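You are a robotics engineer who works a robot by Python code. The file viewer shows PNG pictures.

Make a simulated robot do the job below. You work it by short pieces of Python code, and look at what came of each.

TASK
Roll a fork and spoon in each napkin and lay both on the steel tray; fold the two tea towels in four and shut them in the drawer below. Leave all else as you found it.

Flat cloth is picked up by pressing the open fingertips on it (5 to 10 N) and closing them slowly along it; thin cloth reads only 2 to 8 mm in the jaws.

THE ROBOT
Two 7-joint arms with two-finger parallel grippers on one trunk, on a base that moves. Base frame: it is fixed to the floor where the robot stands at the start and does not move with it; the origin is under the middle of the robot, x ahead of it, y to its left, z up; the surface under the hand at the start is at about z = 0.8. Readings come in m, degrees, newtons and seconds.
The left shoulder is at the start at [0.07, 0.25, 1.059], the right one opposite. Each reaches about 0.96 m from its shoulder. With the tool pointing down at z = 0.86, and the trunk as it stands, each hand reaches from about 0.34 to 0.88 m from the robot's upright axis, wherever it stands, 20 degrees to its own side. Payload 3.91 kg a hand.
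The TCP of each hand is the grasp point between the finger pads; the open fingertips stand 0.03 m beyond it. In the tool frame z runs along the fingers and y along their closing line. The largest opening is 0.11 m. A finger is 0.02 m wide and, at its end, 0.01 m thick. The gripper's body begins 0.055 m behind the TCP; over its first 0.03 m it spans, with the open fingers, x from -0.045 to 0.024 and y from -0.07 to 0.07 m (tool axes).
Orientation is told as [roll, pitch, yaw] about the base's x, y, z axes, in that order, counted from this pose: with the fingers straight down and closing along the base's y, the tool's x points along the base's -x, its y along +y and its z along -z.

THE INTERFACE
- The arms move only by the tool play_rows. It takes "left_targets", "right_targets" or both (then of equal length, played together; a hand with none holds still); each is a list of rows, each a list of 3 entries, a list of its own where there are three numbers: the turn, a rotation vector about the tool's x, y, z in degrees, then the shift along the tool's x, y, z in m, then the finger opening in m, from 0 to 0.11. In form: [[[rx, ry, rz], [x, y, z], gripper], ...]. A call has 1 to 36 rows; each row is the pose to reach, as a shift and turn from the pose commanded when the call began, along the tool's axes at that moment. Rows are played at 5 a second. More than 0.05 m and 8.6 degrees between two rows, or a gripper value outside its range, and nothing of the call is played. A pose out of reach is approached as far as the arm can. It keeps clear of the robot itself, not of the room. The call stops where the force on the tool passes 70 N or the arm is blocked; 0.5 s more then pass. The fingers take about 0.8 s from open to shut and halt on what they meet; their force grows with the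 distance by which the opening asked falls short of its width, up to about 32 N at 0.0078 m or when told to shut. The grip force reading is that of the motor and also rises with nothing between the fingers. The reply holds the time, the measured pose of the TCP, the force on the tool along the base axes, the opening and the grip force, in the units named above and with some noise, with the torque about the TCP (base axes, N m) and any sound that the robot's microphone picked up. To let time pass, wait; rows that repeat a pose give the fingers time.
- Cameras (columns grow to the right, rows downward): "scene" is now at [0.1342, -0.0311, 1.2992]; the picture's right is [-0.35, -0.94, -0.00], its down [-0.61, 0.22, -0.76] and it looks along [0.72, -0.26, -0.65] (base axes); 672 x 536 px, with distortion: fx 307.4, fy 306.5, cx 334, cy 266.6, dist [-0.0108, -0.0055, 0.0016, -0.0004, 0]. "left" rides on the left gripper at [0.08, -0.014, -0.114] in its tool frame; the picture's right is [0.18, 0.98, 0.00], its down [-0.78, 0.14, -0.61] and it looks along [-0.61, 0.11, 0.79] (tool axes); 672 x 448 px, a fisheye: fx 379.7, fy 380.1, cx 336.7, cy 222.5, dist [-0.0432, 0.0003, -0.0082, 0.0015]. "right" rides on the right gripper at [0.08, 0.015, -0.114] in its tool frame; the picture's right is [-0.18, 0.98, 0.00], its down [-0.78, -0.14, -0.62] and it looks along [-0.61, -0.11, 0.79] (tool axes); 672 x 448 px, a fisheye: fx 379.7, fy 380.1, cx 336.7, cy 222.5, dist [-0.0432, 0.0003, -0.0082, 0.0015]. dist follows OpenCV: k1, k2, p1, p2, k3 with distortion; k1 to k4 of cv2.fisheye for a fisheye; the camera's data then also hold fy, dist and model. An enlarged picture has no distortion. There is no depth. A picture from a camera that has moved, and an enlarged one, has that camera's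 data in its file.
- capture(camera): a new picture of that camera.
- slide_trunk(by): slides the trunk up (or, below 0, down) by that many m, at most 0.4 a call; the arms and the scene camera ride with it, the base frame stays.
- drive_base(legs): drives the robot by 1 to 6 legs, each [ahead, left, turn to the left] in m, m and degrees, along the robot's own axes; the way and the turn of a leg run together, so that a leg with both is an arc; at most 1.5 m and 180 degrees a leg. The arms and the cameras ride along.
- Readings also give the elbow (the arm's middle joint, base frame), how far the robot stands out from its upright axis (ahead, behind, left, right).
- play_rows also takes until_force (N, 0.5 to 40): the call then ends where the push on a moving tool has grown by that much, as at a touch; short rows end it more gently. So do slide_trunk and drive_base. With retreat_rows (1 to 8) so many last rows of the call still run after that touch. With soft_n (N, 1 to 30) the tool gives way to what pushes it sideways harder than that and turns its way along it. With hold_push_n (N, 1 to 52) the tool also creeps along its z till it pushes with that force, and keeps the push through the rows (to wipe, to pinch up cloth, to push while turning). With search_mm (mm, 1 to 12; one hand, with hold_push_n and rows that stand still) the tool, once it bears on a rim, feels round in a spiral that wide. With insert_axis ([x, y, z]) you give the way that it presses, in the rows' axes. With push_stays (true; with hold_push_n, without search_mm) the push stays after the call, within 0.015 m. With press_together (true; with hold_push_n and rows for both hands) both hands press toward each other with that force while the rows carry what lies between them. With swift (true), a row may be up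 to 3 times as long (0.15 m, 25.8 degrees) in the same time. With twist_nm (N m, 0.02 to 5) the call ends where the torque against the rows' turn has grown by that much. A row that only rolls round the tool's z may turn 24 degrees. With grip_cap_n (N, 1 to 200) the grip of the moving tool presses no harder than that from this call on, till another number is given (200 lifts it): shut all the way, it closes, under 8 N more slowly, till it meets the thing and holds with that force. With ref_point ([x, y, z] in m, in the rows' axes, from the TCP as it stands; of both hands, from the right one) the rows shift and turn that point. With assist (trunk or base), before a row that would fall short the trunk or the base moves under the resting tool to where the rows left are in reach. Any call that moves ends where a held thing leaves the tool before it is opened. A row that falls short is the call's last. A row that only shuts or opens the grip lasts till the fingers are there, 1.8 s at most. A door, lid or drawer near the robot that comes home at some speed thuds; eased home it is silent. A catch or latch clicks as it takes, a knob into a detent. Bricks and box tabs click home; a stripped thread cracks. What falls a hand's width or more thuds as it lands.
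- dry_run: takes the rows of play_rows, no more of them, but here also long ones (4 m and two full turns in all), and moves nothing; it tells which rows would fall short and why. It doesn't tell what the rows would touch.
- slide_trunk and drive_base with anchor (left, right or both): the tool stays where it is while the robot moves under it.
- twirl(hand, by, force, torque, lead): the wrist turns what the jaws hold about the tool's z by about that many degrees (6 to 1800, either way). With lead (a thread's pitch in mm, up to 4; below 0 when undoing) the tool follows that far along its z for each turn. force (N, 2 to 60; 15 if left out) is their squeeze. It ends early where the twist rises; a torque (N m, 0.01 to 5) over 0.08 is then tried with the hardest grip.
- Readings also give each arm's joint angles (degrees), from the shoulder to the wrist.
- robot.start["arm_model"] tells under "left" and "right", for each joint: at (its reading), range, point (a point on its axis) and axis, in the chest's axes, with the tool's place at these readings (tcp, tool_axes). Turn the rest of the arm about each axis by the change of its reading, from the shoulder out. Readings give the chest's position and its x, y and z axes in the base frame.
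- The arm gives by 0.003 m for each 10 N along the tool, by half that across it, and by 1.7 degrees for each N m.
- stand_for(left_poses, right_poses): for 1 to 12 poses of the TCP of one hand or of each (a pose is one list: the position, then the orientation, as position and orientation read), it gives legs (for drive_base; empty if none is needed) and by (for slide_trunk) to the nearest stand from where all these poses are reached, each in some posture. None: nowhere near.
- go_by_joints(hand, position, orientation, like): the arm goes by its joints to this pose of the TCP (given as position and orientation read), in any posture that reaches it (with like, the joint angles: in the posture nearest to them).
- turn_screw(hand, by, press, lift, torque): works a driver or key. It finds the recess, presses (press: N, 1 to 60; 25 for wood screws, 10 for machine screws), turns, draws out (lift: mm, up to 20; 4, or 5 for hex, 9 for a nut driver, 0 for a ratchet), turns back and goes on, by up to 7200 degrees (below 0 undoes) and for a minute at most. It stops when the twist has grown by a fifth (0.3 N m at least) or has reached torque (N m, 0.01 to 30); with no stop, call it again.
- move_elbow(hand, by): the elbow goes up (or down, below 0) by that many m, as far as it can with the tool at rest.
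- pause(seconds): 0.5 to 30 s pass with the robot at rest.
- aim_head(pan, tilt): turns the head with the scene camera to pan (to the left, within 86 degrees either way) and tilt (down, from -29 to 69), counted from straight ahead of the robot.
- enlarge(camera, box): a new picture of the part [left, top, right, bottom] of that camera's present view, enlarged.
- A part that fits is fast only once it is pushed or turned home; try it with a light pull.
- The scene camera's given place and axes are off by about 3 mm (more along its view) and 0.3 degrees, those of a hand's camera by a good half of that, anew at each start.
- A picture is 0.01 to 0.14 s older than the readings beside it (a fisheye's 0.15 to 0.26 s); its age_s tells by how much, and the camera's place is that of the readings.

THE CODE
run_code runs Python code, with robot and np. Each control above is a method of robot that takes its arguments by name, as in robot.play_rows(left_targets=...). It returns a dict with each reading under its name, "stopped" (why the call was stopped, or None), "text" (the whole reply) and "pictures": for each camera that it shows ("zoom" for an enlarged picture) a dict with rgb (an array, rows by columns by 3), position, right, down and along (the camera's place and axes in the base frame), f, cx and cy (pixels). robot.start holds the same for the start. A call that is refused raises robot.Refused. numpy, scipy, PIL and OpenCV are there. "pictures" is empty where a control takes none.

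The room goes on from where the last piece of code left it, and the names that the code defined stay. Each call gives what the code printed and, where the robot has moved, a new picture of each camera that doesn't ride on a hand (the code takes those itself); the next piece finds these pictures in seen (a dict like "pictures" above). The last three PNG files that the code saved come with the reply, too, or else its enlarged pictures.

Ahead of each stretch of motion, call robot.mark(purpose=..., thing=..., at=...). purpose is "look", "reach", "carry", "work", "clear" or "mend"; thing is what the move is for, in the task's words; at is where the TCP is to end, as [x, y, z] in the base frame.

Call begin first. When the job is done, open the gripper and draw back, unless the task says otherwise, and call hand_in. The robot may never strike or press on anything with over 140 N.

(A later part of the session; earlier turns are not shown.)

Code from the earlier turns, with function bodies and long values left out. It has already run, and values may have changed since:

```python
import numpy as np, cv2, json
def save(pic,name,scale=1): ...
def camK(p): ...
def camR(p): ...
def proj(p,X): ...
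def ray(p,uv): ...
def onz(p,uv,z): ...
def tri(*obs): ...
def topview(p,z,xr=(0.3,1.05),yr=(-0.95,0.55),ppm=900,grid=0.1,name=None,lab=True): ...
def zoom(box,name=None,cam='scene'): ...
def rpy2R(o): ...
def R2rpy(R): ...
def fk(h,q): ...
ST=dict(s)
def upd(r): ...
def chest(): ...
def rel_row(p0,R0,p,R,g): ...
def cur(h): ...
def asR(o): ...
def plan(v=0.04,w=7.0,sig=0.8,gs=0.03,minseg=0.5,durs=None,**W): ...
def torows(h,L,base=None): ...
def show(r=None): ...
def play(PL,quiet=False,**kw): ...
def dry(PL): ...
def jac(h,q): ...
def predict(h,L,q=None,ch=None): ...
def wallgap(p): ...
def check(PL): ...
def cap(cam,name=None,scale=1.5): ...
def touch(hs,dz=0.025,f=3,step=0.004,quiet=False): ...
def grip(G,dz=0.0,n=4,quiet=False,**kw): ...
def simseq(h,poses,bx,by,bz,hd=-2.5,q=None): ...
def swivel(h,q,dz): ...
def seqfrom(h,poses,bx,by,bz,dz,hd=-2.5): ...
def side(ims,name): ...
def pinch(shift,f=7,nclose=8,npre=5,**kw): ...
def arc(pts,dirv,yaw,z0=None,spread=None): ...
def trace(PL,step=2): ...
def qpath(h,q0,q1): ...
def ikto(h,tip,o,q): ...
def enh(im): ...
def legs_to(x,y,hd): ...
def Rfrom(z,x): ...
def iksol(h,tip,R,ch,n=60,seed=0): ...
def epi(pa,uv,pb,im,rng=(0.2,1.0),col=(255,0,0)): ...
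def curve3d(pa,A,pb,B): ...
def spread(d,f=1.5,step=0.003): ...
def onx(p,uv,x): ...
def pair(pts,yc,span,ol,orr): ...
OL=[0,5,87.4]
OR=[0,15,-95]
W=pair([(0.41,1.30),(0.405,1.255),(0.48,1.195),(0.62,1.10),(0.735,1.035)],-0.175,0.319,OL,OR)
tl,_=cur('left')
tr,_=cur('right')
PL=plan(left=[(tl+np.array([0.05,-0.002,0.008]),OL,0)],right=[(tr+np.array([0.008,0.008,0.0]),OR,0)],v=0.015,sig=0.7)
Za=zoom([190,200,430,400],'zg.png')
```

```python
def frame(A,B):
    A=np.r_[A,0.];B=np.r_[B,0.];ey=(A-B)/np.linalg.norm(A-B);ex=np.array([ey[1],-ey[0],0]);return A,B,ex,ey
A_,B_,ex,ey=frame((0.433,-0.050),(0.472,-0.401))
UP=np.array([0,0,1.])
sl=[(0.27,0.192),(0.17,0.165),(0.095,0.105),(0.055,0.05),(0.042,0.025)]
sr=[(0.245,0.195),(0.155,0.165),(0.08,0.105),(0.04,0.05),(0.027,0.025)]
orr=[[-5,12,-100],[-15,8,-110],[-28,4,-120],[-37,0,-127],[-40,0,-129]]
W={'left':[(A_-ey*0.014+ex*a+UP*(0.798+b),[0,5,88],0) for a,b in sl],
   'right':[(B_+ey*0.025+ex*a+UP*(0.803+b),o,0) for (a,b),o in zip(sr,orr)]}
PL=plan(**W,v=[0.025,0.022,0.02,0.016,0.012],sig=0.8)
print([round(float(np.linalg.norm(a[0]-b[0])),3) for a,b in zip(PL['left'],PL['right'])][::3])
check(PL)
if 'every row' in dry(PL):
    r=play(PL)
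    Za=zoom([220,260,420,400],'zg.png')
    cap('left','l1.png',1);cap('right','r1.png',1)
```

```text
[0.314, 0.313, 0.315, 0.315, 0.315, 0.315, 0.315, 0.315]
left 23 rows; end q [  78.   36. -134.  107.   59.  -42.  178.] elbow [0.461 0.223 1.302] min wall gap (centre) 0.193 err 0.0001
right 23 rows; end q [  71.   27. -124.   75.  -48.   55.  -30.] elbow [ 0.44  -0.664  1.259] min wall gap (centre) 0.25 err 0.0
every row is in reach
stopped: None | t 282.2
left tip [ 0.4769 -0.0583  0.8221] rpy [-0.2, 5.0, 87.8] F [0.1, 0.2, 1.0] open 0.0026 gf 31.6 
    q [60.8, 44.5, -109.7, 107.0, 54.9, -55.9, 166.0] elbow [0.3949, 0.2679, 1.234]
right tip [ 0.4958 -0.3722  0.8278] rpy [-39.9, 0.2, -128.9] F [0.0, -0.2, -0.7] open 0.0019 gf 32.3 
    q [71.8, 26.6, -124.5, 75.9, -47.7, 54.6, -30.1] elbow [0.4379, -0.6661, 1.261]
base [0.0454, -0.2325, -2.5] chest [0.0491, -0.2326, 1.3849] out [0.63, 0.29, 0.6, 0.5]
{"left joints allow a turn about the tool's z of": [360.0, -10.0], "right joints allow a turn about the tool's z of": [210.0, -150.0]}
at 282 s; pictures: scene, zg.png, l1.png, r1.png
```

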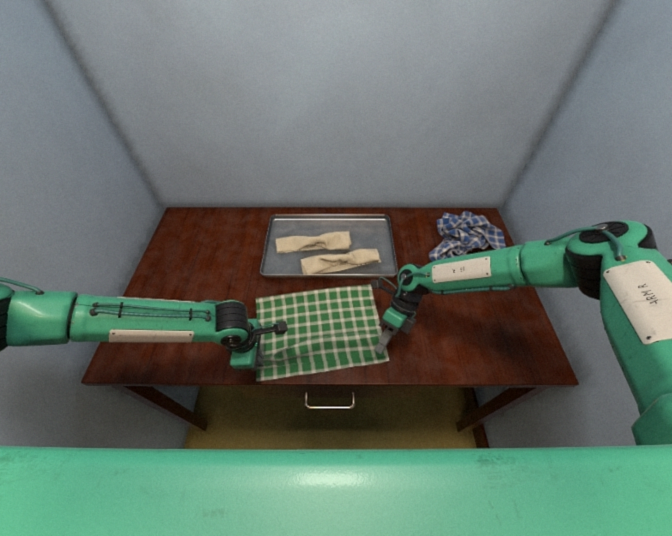

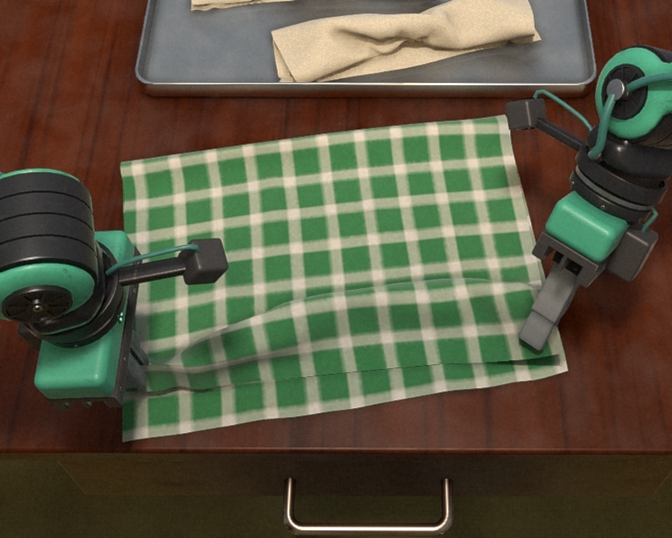

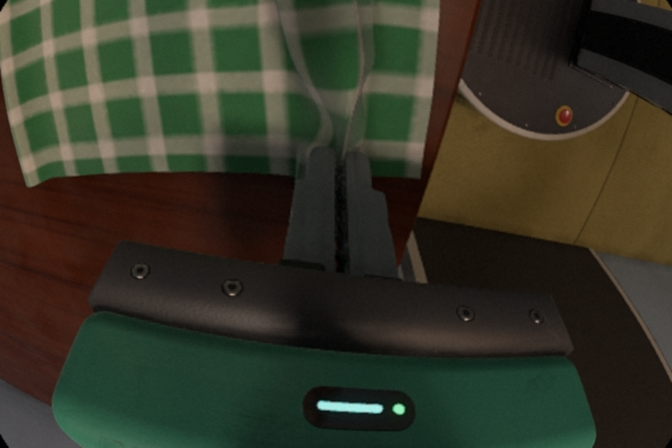

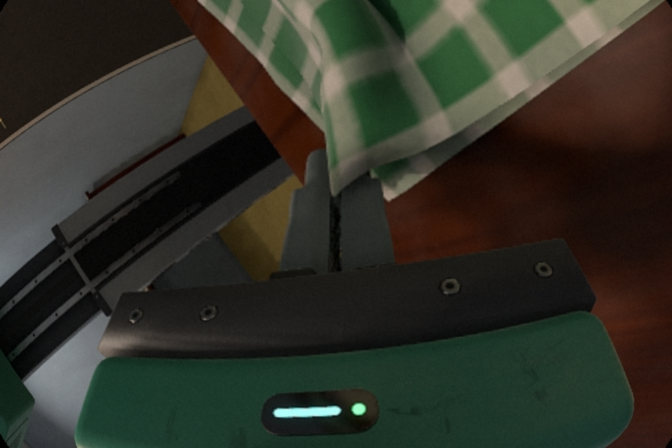

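```python
W={'left':[(A_-ey*0.013+ex*0.028+UP*0.806,[0,3,88],0)],'right':[(B_+ey*0.025+ex*0.016+UP*0.818,[-40,0,-129],0)]}
r=play(plan(**W,v=0.008,sig=0.5))
robot.mark(purpose='clear',thing='green tea towel',at=[0.50,-0.02,0.93])
r=grip({'left':0.03,'right':0.022},n=2,quiet=True)
tl,Rl=cur('left');tr,Rr=cur('right')
PL=plan(left=[(tl+UP*0.04,None,0.035),(tl+np.array([0.04,0.03,0.10]),[0,0,80],0.045)],right=[(tr-Rr[:,2]*0.05,None,0.03),(tr+np.array([0.06,-0.08,0.11]),[-10,0,-95],0.045)],v=0.03,sig=0.7)
check(PL)
r=play(PL)
Za=zoom([220,260,420,400],'zg.png')
topview(Za,0.804,xr=(0.40,0.76),yr=(-0.44,0.02),ppm=2200,grid=0.05,name='t0.png');
```

```text
stopped: None | t 283.6
left tip [ 0.4629 -0.061   0.8067] rpy [-0.1, 3.1, 88.2] F [0.2, 0.3, 0.8] open 0.0026 gf 31.1 
    q [54.3, 44.0, -104.4, 106.5, 50.7, -60.1, 166.4] elbow [0.3788, 0.266, 1.2071]
right tip [ 0.4852 -0.3743  0.8176] rpy [-40.3, -0.1, -128.9] F [0.0, 0.2, -0.8] open 0.0019 gf 32.1 
    q [70.5, 26.7, -124.8, 75.8, -47.9, 53.9, -30.5] elbow [0.4341, -0.667, 1.2542]
base [0.0454, -0.2325, -2.6] chest [0.0489, -0.233, 1.386] out [0.62, 0.29, 0.59, 0.5]
{"left joints allow a turn about the tool's z of": [360.0, -10.0], "right joints allow a turn about the tool's z of": [210.0, -150.0]}
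left 11 rows; end q [  66.   49. -103.  113.   61.  -69.  154.] elbow [0.39  0.293 1.268] min wall gap (centre) 0.142 err 0.0
right 11 rows; end q [  95.   30. -137.   98.  -79.   50.  -29.] elbow [ 0.45  -0.686  1.404] min wall gap (centre) 0.229 err 0.0001
every row is in reach
stopped: None | t 287.0
left tip [ 0.5025 -0.0303  0.9059] rpy [0.1, -0.2, 79.9] F [0.2, 0.0, 0.5] open 0.0454 gf 0.0 
    q [65.7, 49.4, -102.8, 113.6, 61.2, -69.3, 154.0] elbow [0.3871, 0.2929, 1.2692]
right tip [ 0.5454 -0.4547  0.9282] rpy [-9.7, 0.0, -95.3] F [-0.3, 0.0, -0.5] open 0.0458 gf 0.0 
    q [88.5, 35.0, -125.6, 98.6, -87.3, 58.1, -26.7] elbow [0.428, -0.7182, 1.3659]
base [0.0454, -0.2325, -2.5] chest [0.0492, -0.2331, 1.3859] out [0.6, 0.29, 0.62, 0.55]
{"left joints allow a turn about the tool's z of": [340.0, -20.0], "right joints allow a turn about the tool's z of": [200.0, -140.0]}
at 287 s; pictures: scene, zg.png, t0.png
```

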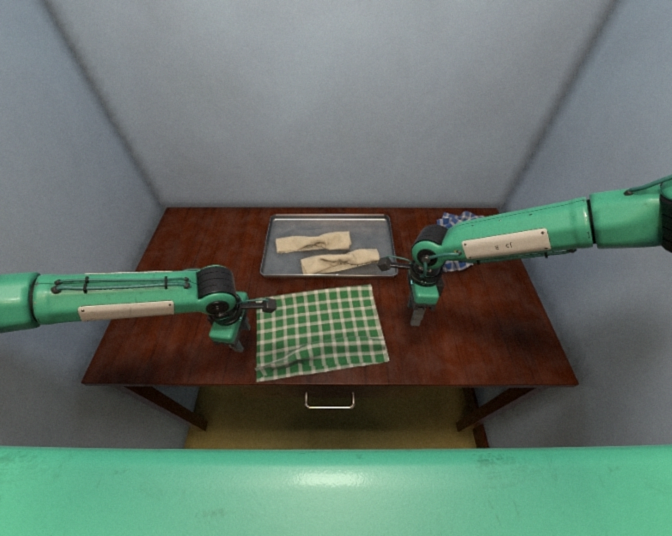

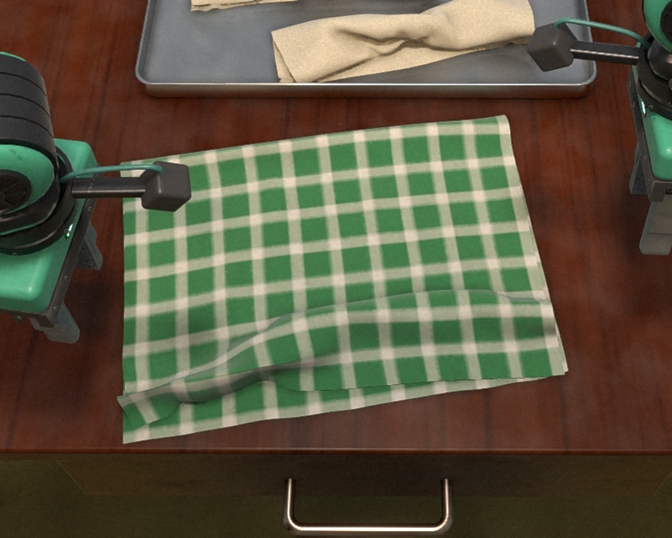

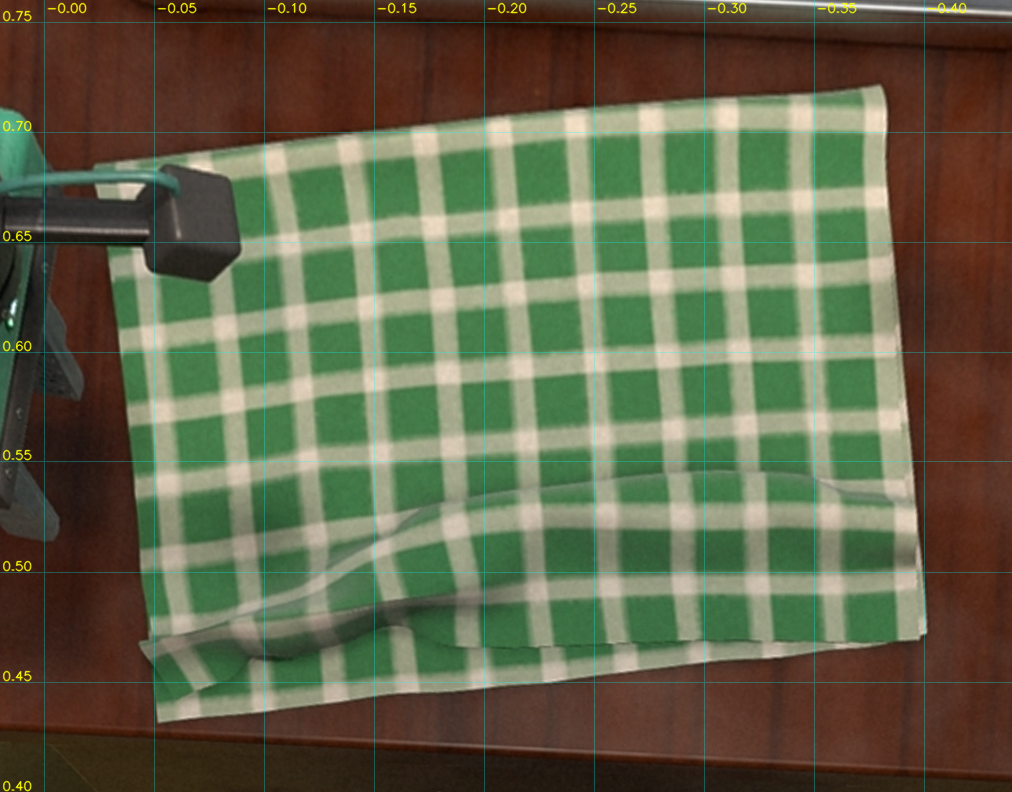

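```python
robot.mark(purpose='reach',thing='green tea towel',at=[0.685,-0.204,0.835])
PL=plan(left=[([0.62,-0.08,0.89],[0,0,35],0.06),([0.685,-0.19,0.86],[0,0,6],0.06),([0.685,-0.204,0.835],[0,0,5.4],0.06)],
        right=[([0.50,-0.38,0.91],[0,0,-35],0.06),([0.482,-0.24,0.865],[0,0,4],0.06),([0.482,-0.223,0.84],[0,0,5.4],0.06)],v=0.035,w=8,sig=0.7)
check(PL)
r=play(PL)
L1=cap('left');R1=cap('right')
a=topview(L1,0.802,xr=(0.6,0.78),yr=(-0.40,-0.0),ppm=1700,grid=0.02)
b=topview(R1,0.807,xr=(0.40,0.58),yr=(-0.42,-0.02),ppm=1700,grid=0.02)
side([a,b],'tn.png')
```

```text
left 16 rows; end q [  67.   12. -105.   61.   78.  -63.   63.] elbow [0.492 0.061 1.227] min wall gap (centre) 0.144 err 0.0001
right 16 rows; end q [  80.    2. -131.   92. -105.   50.  -89.] elbow [ 0.495 -0.504  1.301] min wall gap (centre) 0.2 err 0.0001
every row is in reach
stopped: None | t 291.2
left tip [ 0.6852 -0.2034  0.8362] rpy [-0.2, -0.1, 5.7] F [0.1, 0.0, 0.8] open 0.0595 gf 0.1 
    q [67.3, 12.7, -104.3, 62.5, 77.5, -63.0, 64.0] elbow [0.4901, 0.0657, 1.229]
right tip [ 0.4809 -0.2228  0.8403] rpy [0.1, 0.3, 5.3] F [-0.4, -0.2, -0.2] open 0.0598 gf 0.0 
    q [77.6, 4.1, -127.5, 92.7, -107.6, 53.3, -89.3] elbow [0.489, -0.517, 1.288]
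base [0.0454, -0.2325, -2.5] chest [0.0499, -0.233, 1.3858] out [0.7, 0.29, 0.4, 0.34]
{"left joints allow a turn about the tool's z of": [230.0, -110.0], "right joints allow a turn about the tool's z of": [300.0, -80.0]}
at 291 s; pictures: scene, tn.png
```

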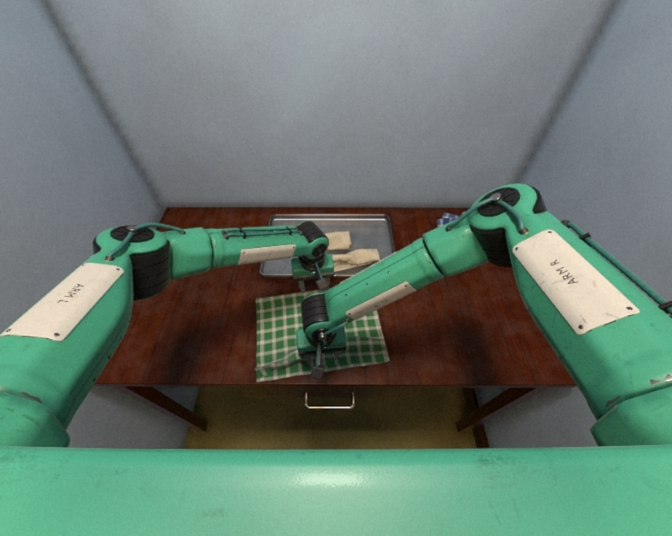

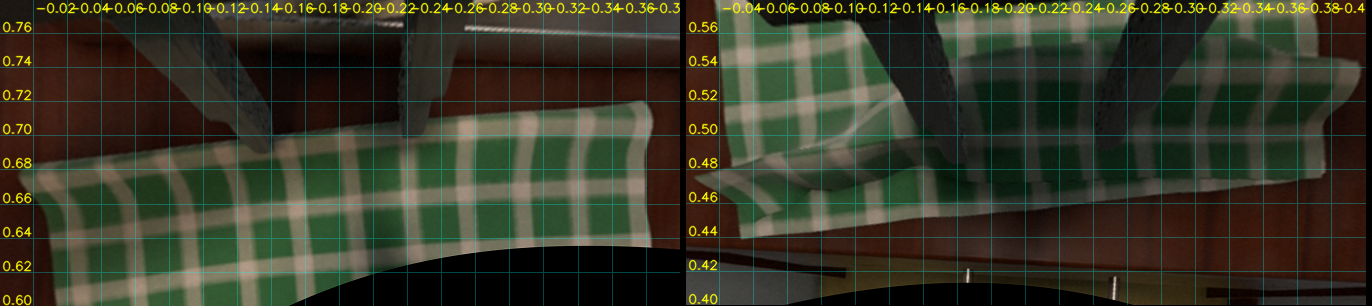

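```python
PL=plan(left=[([0.682,-0.201,0.805],[0,0,5.4],0.06)],right=[([0.481,-0.2225,0.811],[0,0,5.4],0.06)],v=0.014,sig=0.5)
r=play(PL,quiet=True)
r=pinch({'left':[0,0,0],'right':[0,0,0]},f=9,nclose=11,npre=5)
a=zoom([230,20,450,240],None,'left');b=zoom([230,20,450,240],None,'right');side([a['rgb'],b['rgb']],'zl.png')
Za=zoom([220,260,420,400],'zg.png')
```

```text
stopped: None | t 301.4
left tip [ 0.6827 -0.2023  0.7983] rpy [-0.3, 0.0, 5.1] F [0.1, 0.4, 9.8] open 0.0058 gf 4.2 
    q [63.5, 10.5, -104.0, 56.3, 76.6, -60.4, 60.3] elbow [0.48, 0.051, 1.206]
right tip [ 0.4813 -0.2213  0.8046] rpy [0.1, -0.1, 5.8] F [0.7, 0.1, 6.2] open 0.0109 gf 32.0 
    q [71.8, 4.2, -126.2, 87.6, -111.2, 53.6, -92.0] elbow [0.478, -0.517, 1.2509]
base [0.0454, -0.2325, -2.5] chest [0.0482, -0.2327, 1.3869] out [0.7, 0.29, 0.39, 0.34]
{'left_mean force': [0.0, 0.53, 8.33], 'right_mean force': [0.28, -0.34, 8.45], "left joints allow a turn about the tool's z of": [230.0, -110.0], "right joints allow a turn about the tool's z of": [300.0, -80.0]}
at 301 s; pictures: scene, zl.png, zg.png
```

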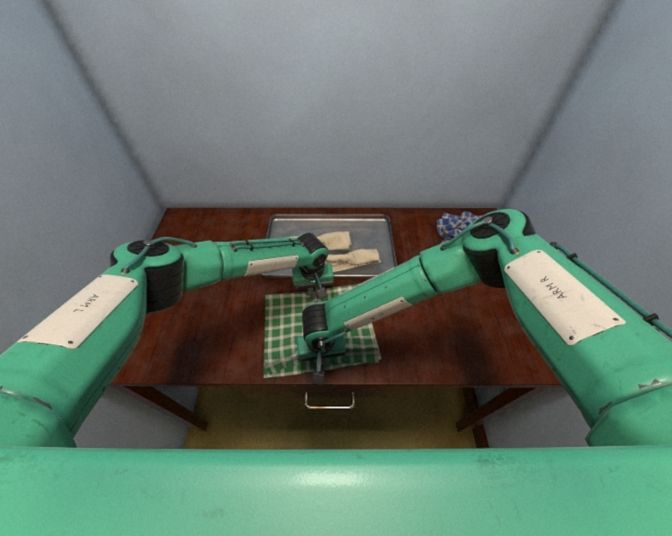

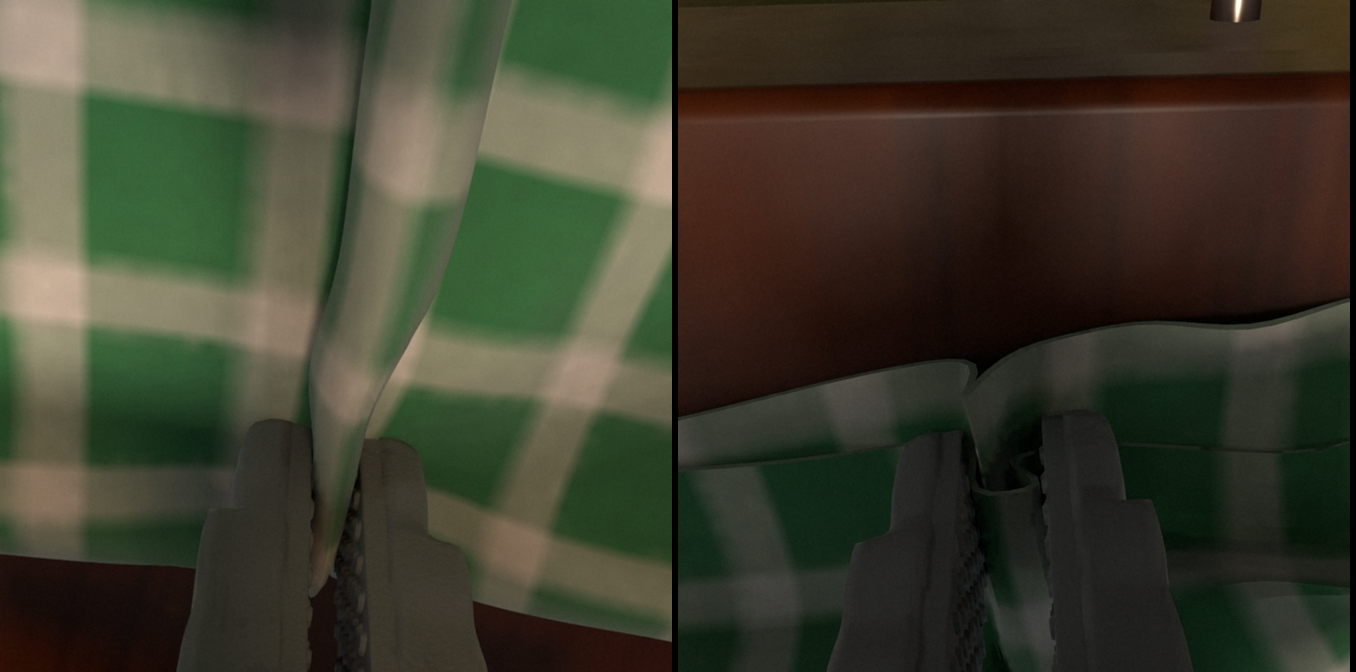

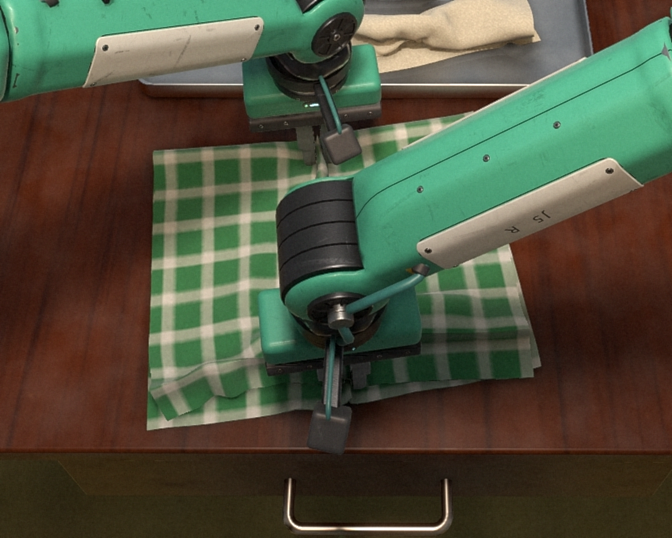

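```python
import inspect
ps=cap('scene','s.png',1.5)
pl=cap('left','l.png',1)
pr=cap('right','r.png',1)
print({k:ST[k] for k in ST if k not in('text','pictures')} if isinstance(ST,dict) else ST)
```

```text
{'stopped': None, 'time': 301.4, 'left_position': [0.6827, -0.2021, 0.8283], 'left_orientation': [-0.3, 0.0, 5.1], 'left_ft_force': [0.1, 0.4, 9.8], 'left_ft_torque': [-0.02, 0.09, -0.01], 'left_opening': 0.0058, 'left_gripper_force': 4.2, 'left_joint angles': [63.5, 10.5, -104.0, 56.3, 76.6, -60.4, 60.3], 'left_elbow': [0.48, 0.051, 1.206], 'right_position': [0.4813, -0.2214, 0.8346], 'right_orientation': [0.1, -0.1, 5.8], 'right_ft_force': [0.7, 0.1, 6.2], 'right_ft_torque': [0.04, -0.07, -0.02], 'right_opening': 0.0109, 'right_gripper_force': 32.0, 'right_joint angles': [71.8, 4.2, -126.2, 87.6, -111.2, 53.6, -92.0], 'right_elbow': [0.478, -0.517, 1.2509], 'trunk travel left (down, up)': [-0.821, 0.119], 'robot x, y, heading': [0.0454, -0.2325, -2.5], 'stands out': [0.7, 0.29, 0.39, 0.34], 'chest position': [0.0482, -0.2327, 1.3869], 'chest axes': [[0.9989, -0.0462, -0.0031], [0.0462, 0.9989, -0.0002], [0.0031, 0.0, 1.0]], 'head pan, tilt': [-0.1, 52.1], 'arm_model': {'left': {'at': [108.1, 20.63, -91.91, 76.68, 105.84, -98.13, 56.89], 'range': [[-66.0, 170.0], [-23.0, 147.0], [-147.0, 147.0], [2.0, 144.0], [-164.0, 164.0], [-115.0, 115.0], [-172.0, 172.0]], 'point': [[0.0663, 0.1758, 0.0003], [0.0663, 0.2514, 0.0002], [0.173, 0.2937, 0.0354], [0.4287, 0.3738, 0.1191], [0.5083, 0.2868, 0.1417], [0.6442, 0.0783, 0.1783], [0.6442, 0.078, 0.1233]], 'axis': [[0.0, -1.0, 0.0013], [-0.3139, 0.0013, 0.9495], [-0.8886, -0.3527, -0.2933], [0.3026, 0.0299, -0.9527], [-0.5401, 0.8289, -0.1456], [-0.8381, -0.5455, 0.0032], [0.0004, 0.0053, 1.0]], 'slides': [False, False, False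, False, False, False, False], 'tcp': [0.6441, 0.0773, -0.0116], 'tool_axes': [[-1.0, 0.0009, 0.0004], [0.0009, 1.0, -0.0053], [-0.0004, -0.0053, -1.0]]}, 'right': {'at': [155.08, 79.72, -130.98, 122.94, -69.21, 103.84, -138.02], 'range': [[-66.0, 170.0], [-23.0, 147.0], [-147.0, 147.0], [2.0, 144.0], [-164.0, 164.0], [-115.0, 115.0], [-172.0, 172.0]], 'point': [[0.0663, -0.173, 0.0008], [0.0663, -0.2486, 0.0009], [0.0753, -0.3666, 0.0205], [0.1143, -0.6394, 0.0743], [0.2107, -0.5776, 0.1106], [0.3919, -0.4145, 0.1728], [0.3926, -0.4147, 0.1178]], 'axis': [[0.0, -1.0, 0.0013], [0.9084, -0.0006, -0.4182], [0.0747, -0.9837, 0.1635], [-0.4159, 0.1183, 0.9017], [0.7201, 0.6484, 0.2471], [-0.6669, 0.7451, -0.0117], [0.0138, -0.0033, -0.9999]], 'slides': [False, False, False, False, False, False, False], 'tcp': [0.3945, -0.4151, -0.0172], 'tool_axes': [[-0.9999, 0.0025, -0.0138], [0.0026, 1.0, -0.0033], [0.0138, -0.0033, -0.9999]]}}, "right joints allow a turn about the tool's z of": [300.0, -80.0], 'stopped in row 5 (right hand)': "the force on the tool changed by as much as was asked; the commanded pose now lies on the row's line, as far along as the tool got", 'left_mean force': [0.0, 0.53, 8.33], 'right_mean force': [0.28, -0.34, 8.45], "left joints allow a turn about the tool's z of": [230.0, -110.0], 'stopped in row 9 (left hand)': "the force on the tool changed by as much as was asked; the commanded pose now lies on the row's line, as far along as the tool got", 'stopped in row 3 (left hand)': "the force on the tool changed by as much as was asked; the commanded pose now lies on the row's line, as far along as the tool got", 'stopped in row 3 (right hand)': "the force on the tool changed by as much as was asked; the commanded pose now lies on the row's line, as far along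 as the tool got", 'stopped in row 11 (left hand)': "the force on the tool changed by as much as was asked; the commanded pose now lies on the row's line, as far along as the tool got"}
at 301 s; pictures: s.png, l.png, r.png
```

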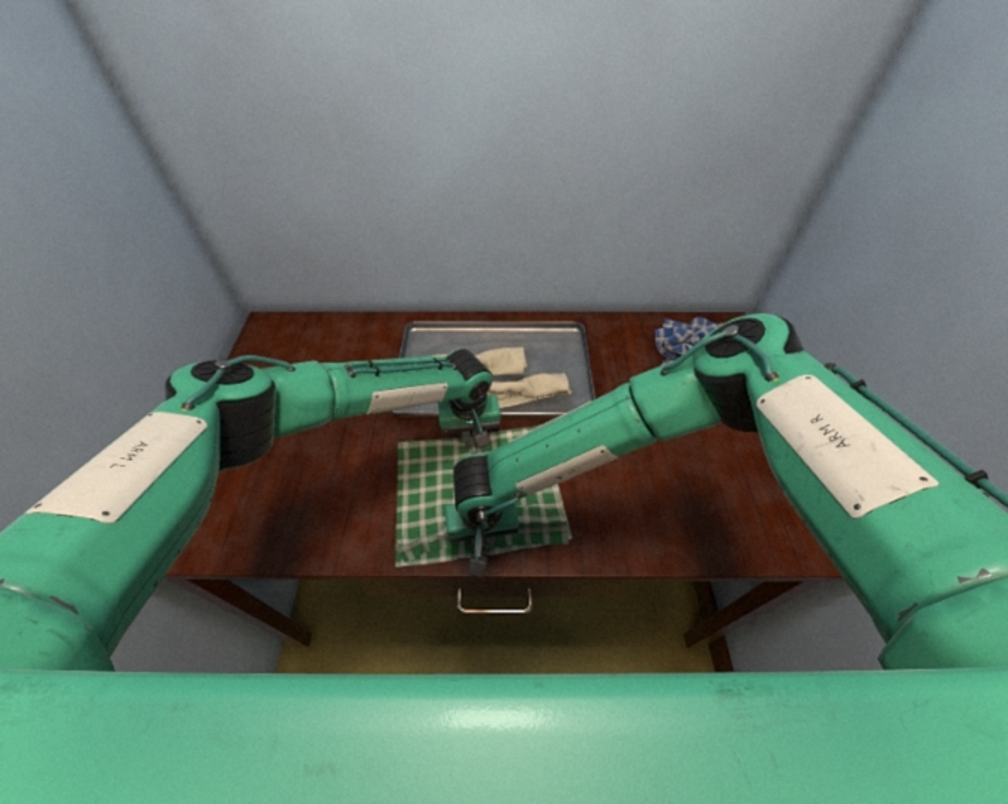

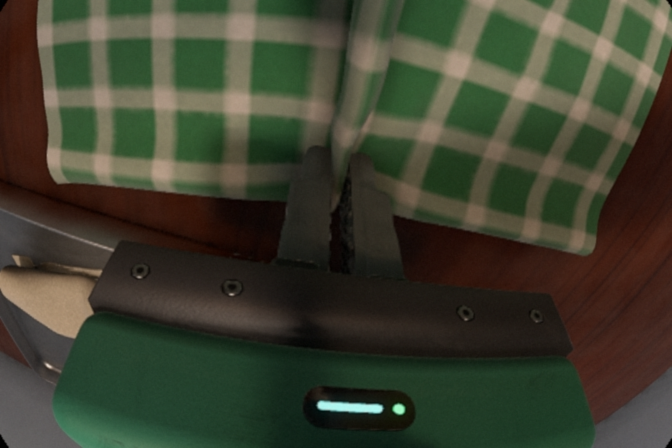

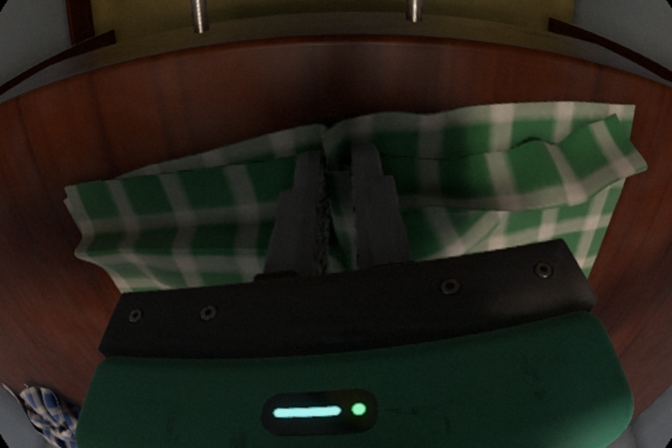

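```python
r=robot.capture(camera='scene')
print({k:v for k,v in r.items() if k not in('pictures','text')})
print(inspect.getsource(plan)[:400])
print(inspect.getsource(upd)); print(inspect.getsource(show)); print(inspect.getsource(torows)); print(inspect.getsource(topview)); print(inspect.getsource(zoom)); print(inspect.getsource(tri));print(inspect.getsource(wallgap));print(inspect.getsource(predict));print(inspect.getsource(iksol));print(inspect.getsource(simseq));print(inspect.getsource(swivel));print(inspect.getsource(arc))
```

```text
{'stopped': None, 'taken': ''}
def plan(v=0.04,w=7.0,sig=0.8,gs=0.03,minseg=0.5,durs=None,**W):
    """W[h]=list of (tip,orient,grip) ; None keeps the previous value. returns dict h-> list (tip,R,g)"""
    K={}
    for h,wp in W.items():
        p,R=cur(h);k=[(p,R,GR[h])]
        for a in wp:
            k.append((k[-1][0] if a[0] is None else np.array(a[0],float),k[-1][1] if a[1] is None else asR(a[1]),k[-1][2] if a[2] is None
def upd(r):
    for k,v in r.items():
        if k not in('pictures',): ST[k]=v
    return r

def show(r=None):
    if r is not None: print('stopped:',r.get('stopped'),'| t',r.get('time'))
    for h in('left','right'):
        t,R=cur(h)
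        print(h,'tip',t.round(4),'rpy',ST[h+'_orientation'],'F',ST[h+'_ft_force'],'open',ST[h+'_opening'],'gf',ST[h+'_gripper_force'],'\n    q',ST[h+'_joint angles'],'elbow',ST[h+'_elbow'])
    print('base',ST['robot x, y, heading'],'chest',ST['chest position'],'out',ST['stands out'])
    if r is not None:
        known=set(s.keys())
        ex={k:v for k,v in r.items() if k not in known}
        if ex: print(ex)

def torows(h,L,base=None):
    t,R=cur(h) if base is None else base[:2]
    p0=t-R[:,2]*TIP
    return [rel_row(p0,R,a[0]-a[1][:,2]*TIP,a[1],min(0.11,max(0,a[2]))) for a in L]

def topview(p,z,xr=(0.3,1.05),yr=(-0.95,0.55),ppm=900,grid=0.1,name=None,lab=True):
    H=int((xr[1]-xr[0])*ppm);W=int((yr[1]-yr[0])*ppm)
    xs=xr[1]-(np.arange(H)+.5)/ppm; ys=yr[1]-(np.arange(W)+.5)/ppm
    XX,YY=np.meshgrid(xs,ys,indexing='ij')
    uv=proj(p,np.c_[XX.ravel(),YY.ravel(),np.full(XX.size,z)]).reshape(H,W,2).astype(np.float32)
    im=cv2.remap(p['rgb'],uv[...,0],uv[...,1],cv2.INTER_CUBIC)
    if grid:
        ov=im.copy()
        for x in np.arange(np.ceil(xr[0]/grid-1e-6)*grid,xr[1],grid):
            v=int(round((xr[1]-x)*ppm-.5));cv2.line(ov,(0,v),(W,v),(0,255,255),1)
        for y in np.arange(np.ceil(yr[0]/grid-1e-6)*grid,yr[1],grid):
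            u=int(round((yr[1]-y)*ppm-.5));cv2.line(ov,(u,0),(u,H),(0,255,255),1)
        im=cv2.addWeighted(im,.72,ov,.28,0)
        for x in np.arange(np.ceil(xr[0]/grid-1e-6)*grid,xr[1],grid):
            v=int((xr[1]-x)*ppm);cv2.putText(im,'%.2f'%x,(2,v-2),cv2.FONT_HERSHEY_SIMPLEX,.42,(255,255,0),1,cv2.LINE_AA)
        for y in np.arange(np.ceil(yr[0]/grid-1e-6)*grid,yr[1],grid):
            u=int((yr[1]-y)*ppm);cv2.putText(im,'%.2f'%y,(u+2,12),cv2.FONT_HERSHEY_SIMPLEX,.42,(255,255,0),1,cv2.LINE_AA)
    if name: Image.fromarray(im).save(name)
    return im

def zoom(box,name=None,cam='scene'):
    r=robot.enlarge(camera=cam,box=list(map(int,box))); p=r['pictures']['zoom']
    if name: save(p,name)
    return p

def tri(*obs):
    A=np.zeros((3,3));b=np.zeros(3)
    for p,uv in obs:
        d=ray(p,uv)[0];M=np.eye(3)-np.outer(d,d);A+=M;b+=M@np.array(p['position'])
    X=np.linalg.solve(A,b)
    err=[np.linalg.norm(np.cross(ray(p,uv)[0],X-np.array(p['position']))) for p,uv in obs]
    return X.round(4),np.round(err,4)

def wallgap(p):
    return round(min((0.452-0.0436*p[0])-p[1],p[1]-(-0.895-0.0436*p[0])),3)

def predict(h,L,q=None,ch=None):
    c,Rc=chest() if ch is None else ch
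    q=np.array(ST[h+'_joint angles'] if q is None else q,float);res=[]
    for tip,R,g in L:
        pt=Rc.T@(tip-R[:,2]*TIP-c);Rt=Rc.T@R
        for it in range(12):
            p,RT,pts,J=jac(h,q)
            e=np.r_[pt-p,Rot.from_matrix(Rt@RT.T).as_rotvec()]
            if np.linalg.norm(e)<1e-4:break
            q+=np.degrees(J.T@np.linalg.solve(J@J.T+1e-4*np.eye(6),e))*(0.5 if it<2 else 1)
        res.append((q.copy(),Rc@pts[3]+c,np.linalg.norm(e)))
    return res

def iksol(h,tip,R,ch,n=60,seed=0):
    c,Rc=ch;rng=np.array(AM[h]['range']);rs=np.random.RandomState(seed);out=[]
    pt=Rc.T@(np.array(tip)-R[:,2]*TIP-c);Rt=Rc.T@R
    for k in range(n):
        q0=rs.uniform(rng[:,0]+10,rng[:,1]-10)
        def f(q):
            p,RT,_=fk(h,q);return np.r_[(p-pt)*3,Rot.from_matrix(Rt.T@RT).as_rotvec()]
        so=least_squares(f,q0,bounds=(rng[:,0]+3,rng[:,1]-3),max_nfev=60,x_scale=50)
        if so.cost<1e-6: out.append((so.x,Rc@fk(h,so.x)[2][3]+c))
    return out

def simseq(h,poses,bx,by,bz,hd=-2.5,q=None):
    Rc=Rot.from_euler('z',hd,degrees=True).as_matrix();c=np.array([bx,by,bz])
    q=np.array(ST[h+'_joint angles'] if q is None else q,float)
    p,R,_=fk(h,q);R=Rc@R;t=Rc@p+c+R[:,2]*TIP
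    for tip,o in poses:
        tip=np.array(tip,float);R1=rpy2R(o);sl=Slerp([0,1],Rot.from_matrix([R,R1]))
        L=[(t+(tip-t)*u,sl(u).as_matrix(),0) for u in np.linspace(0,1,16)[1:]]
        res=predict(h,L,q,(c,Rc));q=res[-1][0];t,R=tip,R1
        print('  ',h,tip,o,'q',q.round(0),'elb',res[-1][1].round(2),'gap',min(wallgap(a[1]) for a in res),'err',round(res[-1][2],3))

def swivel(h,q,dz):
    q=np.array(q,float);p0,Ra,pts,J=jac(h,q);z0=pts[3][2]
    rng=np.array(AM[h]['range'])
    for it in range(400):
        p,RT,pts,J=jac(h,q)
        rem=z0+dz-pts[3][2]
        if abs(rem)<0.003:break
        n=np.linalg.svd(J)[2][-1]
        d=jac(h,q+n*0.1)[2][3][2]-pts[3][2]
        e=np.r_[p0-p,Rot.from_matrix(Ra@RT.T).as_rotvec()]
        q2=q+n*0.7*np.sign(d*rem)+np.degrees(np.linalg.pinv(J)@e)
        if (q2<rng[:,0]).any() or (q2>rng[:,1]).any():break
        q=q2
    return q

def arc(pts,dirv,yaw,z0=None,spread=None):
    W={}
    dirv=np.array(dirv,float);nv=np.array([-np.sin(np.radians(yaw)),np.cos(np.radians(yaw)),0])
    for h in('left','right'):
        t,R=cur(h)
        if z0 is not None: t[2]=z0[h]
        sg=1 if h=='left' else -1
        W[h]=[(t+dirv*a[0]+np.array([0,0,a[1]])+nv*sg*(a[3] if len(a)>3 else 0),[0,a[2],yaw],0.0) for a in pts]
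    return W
at 301 s; pictures: none, as the robot has not moved
```

```python
tl,Rl=cur('left');tr,Rr=cur('right')
S0={'left':tl.copy(),'right':tr.copy()}
PL=plan(left=[(tl+[0,0,0.02],None,0),(tl+[0,0.01,0.185],None,0)],right=[(tr+[0,0,0.02],None,0),(tr+[0,0.01,0.185],None,0)],v=[0.01,0.022],sig=0.8)
check(PL)
robot.mark(purpose='work',thing='green tea towel',at=list(map(float,tr+[0,0.01,0.215])))
r=play(PL)
ps=cap('scene');pl=cap('left','l.png',1);pr=cap('right','r.png',1)
z=zoom([230,220,430,400],'z.png')
```

```text
left 13 rows; end q [  78.   20. -100.   79.   82.  -74.   68.] elbow [0.505 0.117 1.306] min wall gap (centre) 0.313 err 0.0
right 13 rows; end q [  89.    9. -116.  105.  -99.   65.  -89.] elbow [ 0.498 -0.545  1.371] min wall gap (centre) 0.372 err 0.0001
every row is in reach
stopped: None | t 304.5
left tip [ 0.6831 -0.1919  0.9791] rpy [-0.3, 0.2, 5.0] F [0.2, 0.3, 0.5] open 0.0035 gf 32.1 
    q [78.0, 20.7, -99.6, 79.6, 81.1, -74.2, 68.7] elbow [0.503, 0.1188, 1.304]
right tip [ 0.4817 -0.2114  0.9867] rpy [0.1, 0.1, 5.7] F [-0.3, -0.1, -0.4] open 0.0106 gf 31.4 
    q [88.3, 8.6, -116.0, 105.9, -99.6, 65.3, -88.6] elbow [0.4978, -0.5471, 1.3659]
base [0.0454, -0.2325, -2.5] chest [0.0502, -0.2328, 1.3861] out [0.69, 0.29, 0.45, 0.36]
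{"left joints allow a turn about the tool's z of": [240.0, -100.0], "right joints allow a turn about the tool's z of": [290.0, -80.0]}
at 305 s; pictures: scene, l.png, r.png, z.png
```

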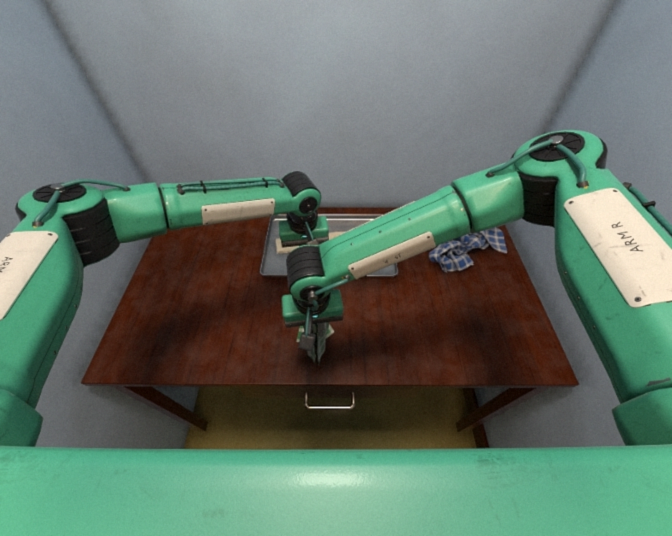

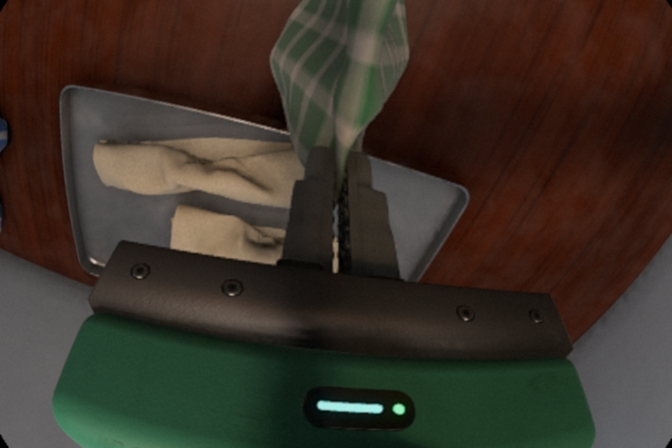

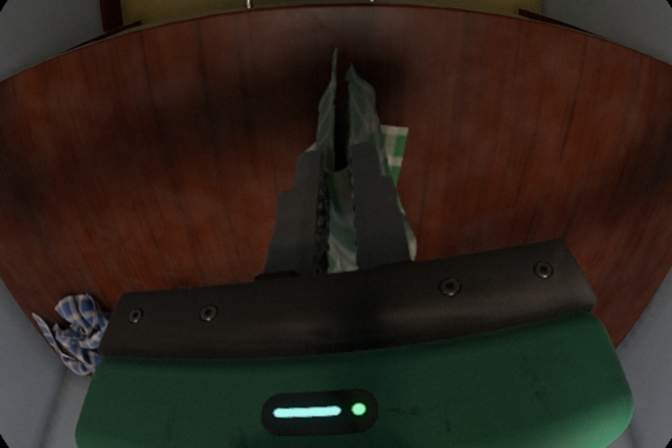

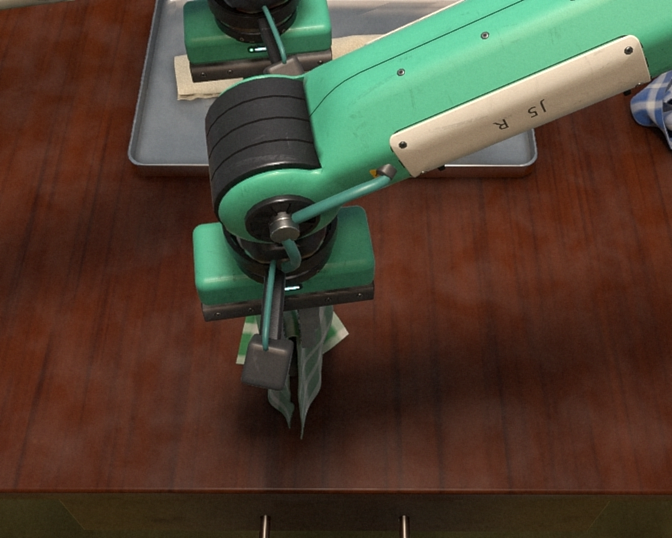

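```python
print(tri((z,(302,438)),(pr,(336,48))), tri((z,(291,428)),(pr,(351,66))))
zr=zoom([260,30,440,200],'zr.png','right')
zl=zoom([240,0,450,200],'zl.png','left')
def lay(path,yaw):
    W={}
    nv=np.array([-np.sin(np.radians(yaw)),np.cos(np.radians(yaw)),0])
    for h in('left','right'):
        W[h]=[(S0[h]+nv*a[0]+np.array([0,0,a[1]]),[a[2],0,yaw],0) for a in path]
    return W
path=[(0.03,0.165,0),(0.09,0.125,-8),(0.15,0.07,-15),(0.19,0.022,-20)]
PL=plan(**lay(path,5.4),v=0.025)
check(PL);trace(PL,3)
print(rpy2R([-20,0,0])[:,2])
```

```text
(array([ 0.4694, -0.2112,  0.7881]), array([0.0003, 0.0003])) (array([ 0.5066, -0.1979,  0.7135]), array([0.0004, 0.0004]))
left 13 rows; end q [ 58.  41. -95.  73.  92. -46.  34.] elbow [0.405 0.252 1.22 ] min wall gap (centre) 0.182 err 0.0001
right 13 rows; end q [  63.  -33. -127.   46.  -96.   78. -100.] elbow [ 0.402 -0.269  1.226] min wall gap (centre) 0.374 err 0.0001
right hand would fall short: row 10, 11, 12, 13 (row 10: the arm would meet the robot's body; short by 0.006 m and 0.0 degrees; no clear posture reaches the last pose from here; it does with the base 0.071 m ahead and 0.071 to the left; it does with the tool turned by [15.0, 1.0, 0.0] degrees about the base axes; with assist the robot looks for a place from which the rows are in reach)
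left 0 [ 0.683 -0.189  0.976] [-0.  0.  5.] q [  78.   21. -100.   79.   81.  -74.   68.] elb [0.5  0.12 1.3 ] gap 0.31
left 3 [ 0.677 -0.142  0.943] [-4.  0.  5.] q [  74.   28. -100.   82.   80.  -68.   65.] elb [0.48 0.17 1.28] gap 0.264
left 6 [ 0.672 -0.087  0.9  ] [-11.   0.   5.] q [ 69.  36. -99.  82.  81. -58.  56.] elb [0.45 0.22 1.26] gap 0.216
left 9 [ 0.667 -0.038  0.851] [-17.   0.   5.] q [ 63.  40. -97.  78.  87. -50.  44.] elb [0.42 0.24 1.24] gap 0.189
left 12 [ 0.665 -0.013  0.82 ] [-20.  -0.   5.] q [ 58.  41. -95.  73.  92. -46.  34.] elb [0.41 0.25 1.22] gap 0.182
left 12 [ 0.665 -0.013  0.82 ] [-20.  -0.   5.] q [ 58.  41. -95.  73.  92. -46.  34.] elb [0.41 0.25 1.22] gap 0.182
right 0 [ 0.481 -0.208  0.984] [0. 0. 6.] q [  88.    8. -116.  105. -100.   65.  -89.] elb [ 0.5  -0.54  1.36] gap 0.374
right 3 [ 0.476 -0.161  0.949] [-4.  0.  5.] q [  84.   -1. -117.   96.  -99.   68.  -87.] elb [ 0.5  -0.47  1.34] gap 0.442
right 6 [ 0.47  -0.107  0.906] [-11.   0.   5.] q [  79.  -14. -120.   81.  -97.   73.  -89.] elb [ 0.48 -0.39  1.3 ] gap 0.527
right 9 [ 0.466 -0.057  0.857] [-17.   0.   5.] q [  70.  -25. -124.   61.  -96.   76.  -94.] elb [ 0.44 -0.31  1.26] gap 0.602
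right 12 [ 0.463 -0.032  0.827] [-20.  -0.   5.] q [  63.  -33. -127.   46.  -96.   78. -100.] elb [ 0.4  -0.27  1.23] gap 0.643
right 12 [ 0.463 -0.032  0.827] [-20.  -0.   5.] q [  63.  -33. -127.   46.  -96.   78. -100.] elb [ 0.4  -0.27  1.23] gap 0.643
[ 0.         -0.34202014 -0.93969262]
at 305 s; pictures: scene, zr.png, zl.png
```

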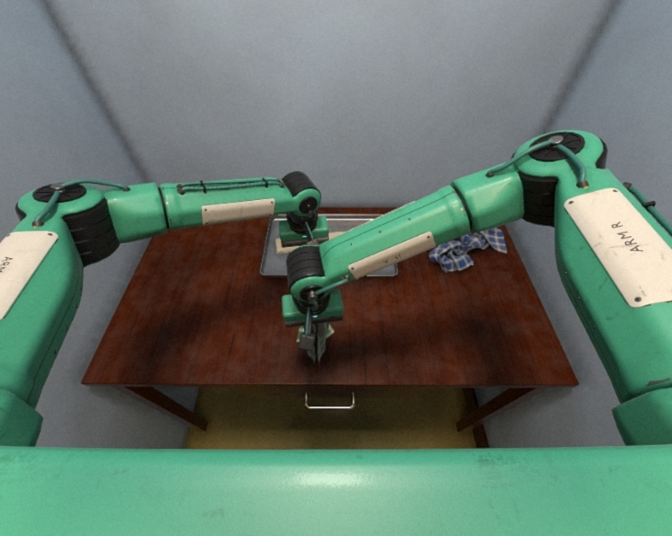

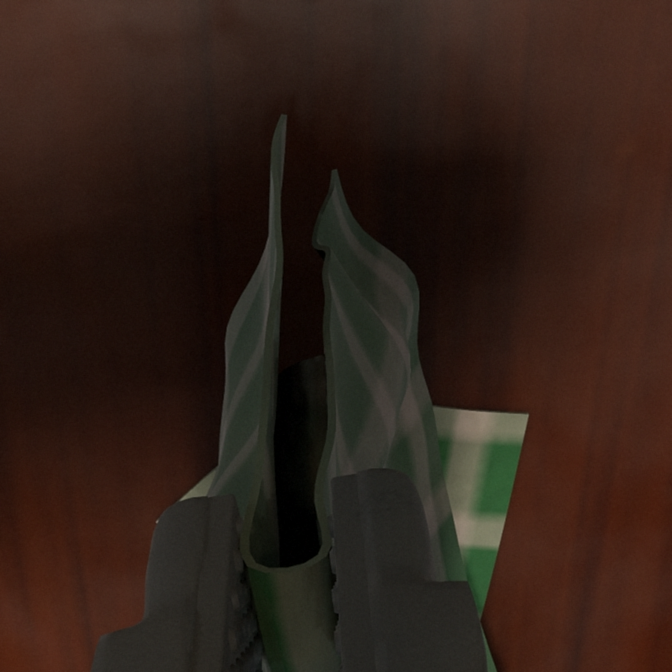

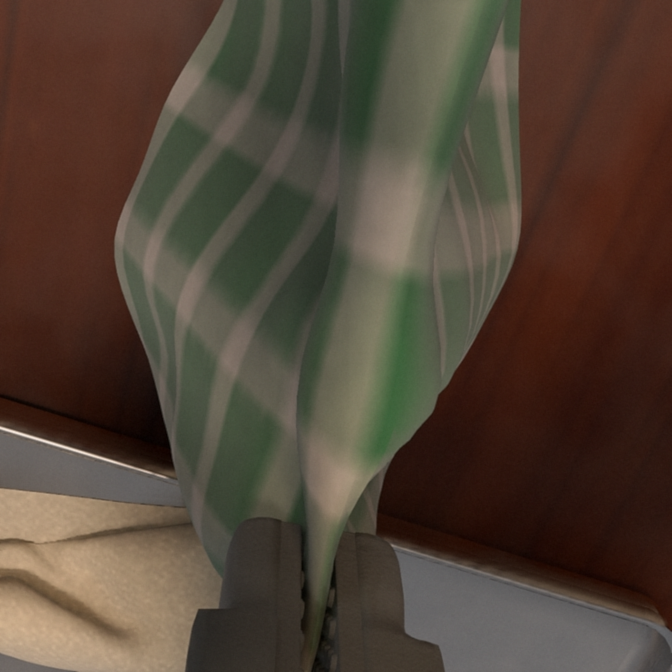

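```python
z2=zoom([285,300,350,375],'z2.png')
print(tri((z,(238,364)),(zr,(528,413))), tri((z,(348,333)),(zr,(157,520))))
print(tri((z,(302,438)),(zr,(284,114))), tri((z,(291,428)),(zr,(334,169))))
for P,uv in((z,(238,364)),(zr,(528,413)),(z,(302,438)),(zr,(284,114)),(z,(291,428)),(zr,(334,169))):
    print(uv,[np.round(onz(P,uv,zz),3).ravel()[:2] for zz in(0.80,0.83,0.86)])
```

```text
(array([ 0.5154, -0.1593,  0.8629]), array([0.0047, 0.0047])) (array([ 0.5688, -0.2568,  0.8011]), array([0.0039, 0.0039]))
(array([ 0.4703, -0.2109,  0.7854]), array([0.0006, 0.0006])) (array([ 0.4924, -0.1989,  0.7517]), array([0.0011, 0.0011]))
(238, 364) [array([ 0.538, -0.153]), array([ 0.525, -0.156]), array([ 0.512, -0.159])]
(528, 413) [array([ 0.549, -0.148]), array([ 0.535, -0.153]), array([ 0.522, -0.158])]
(302, 438) [array([ 0.465, -0.212]), array([ 0.455, -0.213]), array([ 0.444, -0.214])]
(284, 114) [array([ 0.467, -0.21 ]), array([ 0.461, -0.21 ]), array([ 0.455, -0.209])]
(291, 428) [array([ 0.475, -0.202]), array([ 0.464, -0.204]), array([ 0.453, -0.205])]
(334, 169) [array([ 0.481, -0.199]), array([ 0.473, -0.199]), array([ 0.466, -0.2  ])]
at 305 s; pictures: z2.png
```

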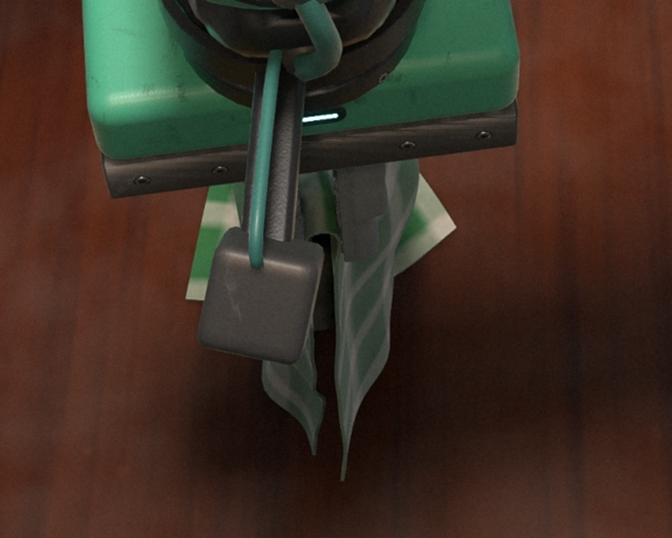

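```python
def lay(path,yaw,dx=None):
    W={}
    nv=np.array([-np.sin(np.radians(yaw)),np.cos(np.radians(yaw)),0])
    for h in('left','right'):
        W[h]=[(S0[h]+nv*a[0]+np.array([a[3] if len(a)>3 else 0,0,a[1]]),[a[2],0,yaw],0) for a in path]
    return W
for endr,endy in((0,0.19),(-8,0.19),(0,0.205)):
    path=[(-0.07,0.178,0,-0.02),(-0.05,0.158,0,-0.015),(0.03,0.132,0,0.0),(endy,0.02,endr,0.025)]
    PL=plan(**lay(path,5.4),v=0.022)
    check(PL)
```

```text
left 21 rows; end q [  66.   32. -104.   68.   79.  -58.   50.] elbow [0.454 0.193 1.236] min wall gap (centre) 0.239 err 0.0001
right 21 rows; end q [  66.  -19. -120.   61. -101.   61.  -99.] elbow [ 0.448 -0.352  1.227] min wall gap (centre) 0.309 err 0.0001
every row is in reach
left 21 rows; end q [  63.   35. -100.   68.   84.  -53.   44.] elbow [0.439 0.213 1.229] min wall gap (centre) 0.22 err 0.0001
right 21 rows; end q [  65.  -24. -122.   54.  -99.   68. -101.] elbow [ 0.433 -0.318  1.228] min wall gap (centre) 0.309 err 0.0001
right hand would fall short: row 20, 21 (row 20: the arm would meet the robot's body; short by 0.006 m and 0.0 degrees; the last pose is in reach with the trunk moved by -0.05 m; with assist the robot looks for a place from which the rows are in reach)
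left 21 rows; end q [  66.   33. -104.   68.   79.  -58.   49.] elbow [0.45  0.203 1.238] min wall gap (centre) 0.23 err 0.0001
right 21 rows; end q [  65.  -21. -119.   58. -101.   62. -100.] elbow [ 0.44  -0.338  1.224] min wall gap (centre) 0.309 err 0.0001
every row is in reach
at 305 s; pictures: scene
```

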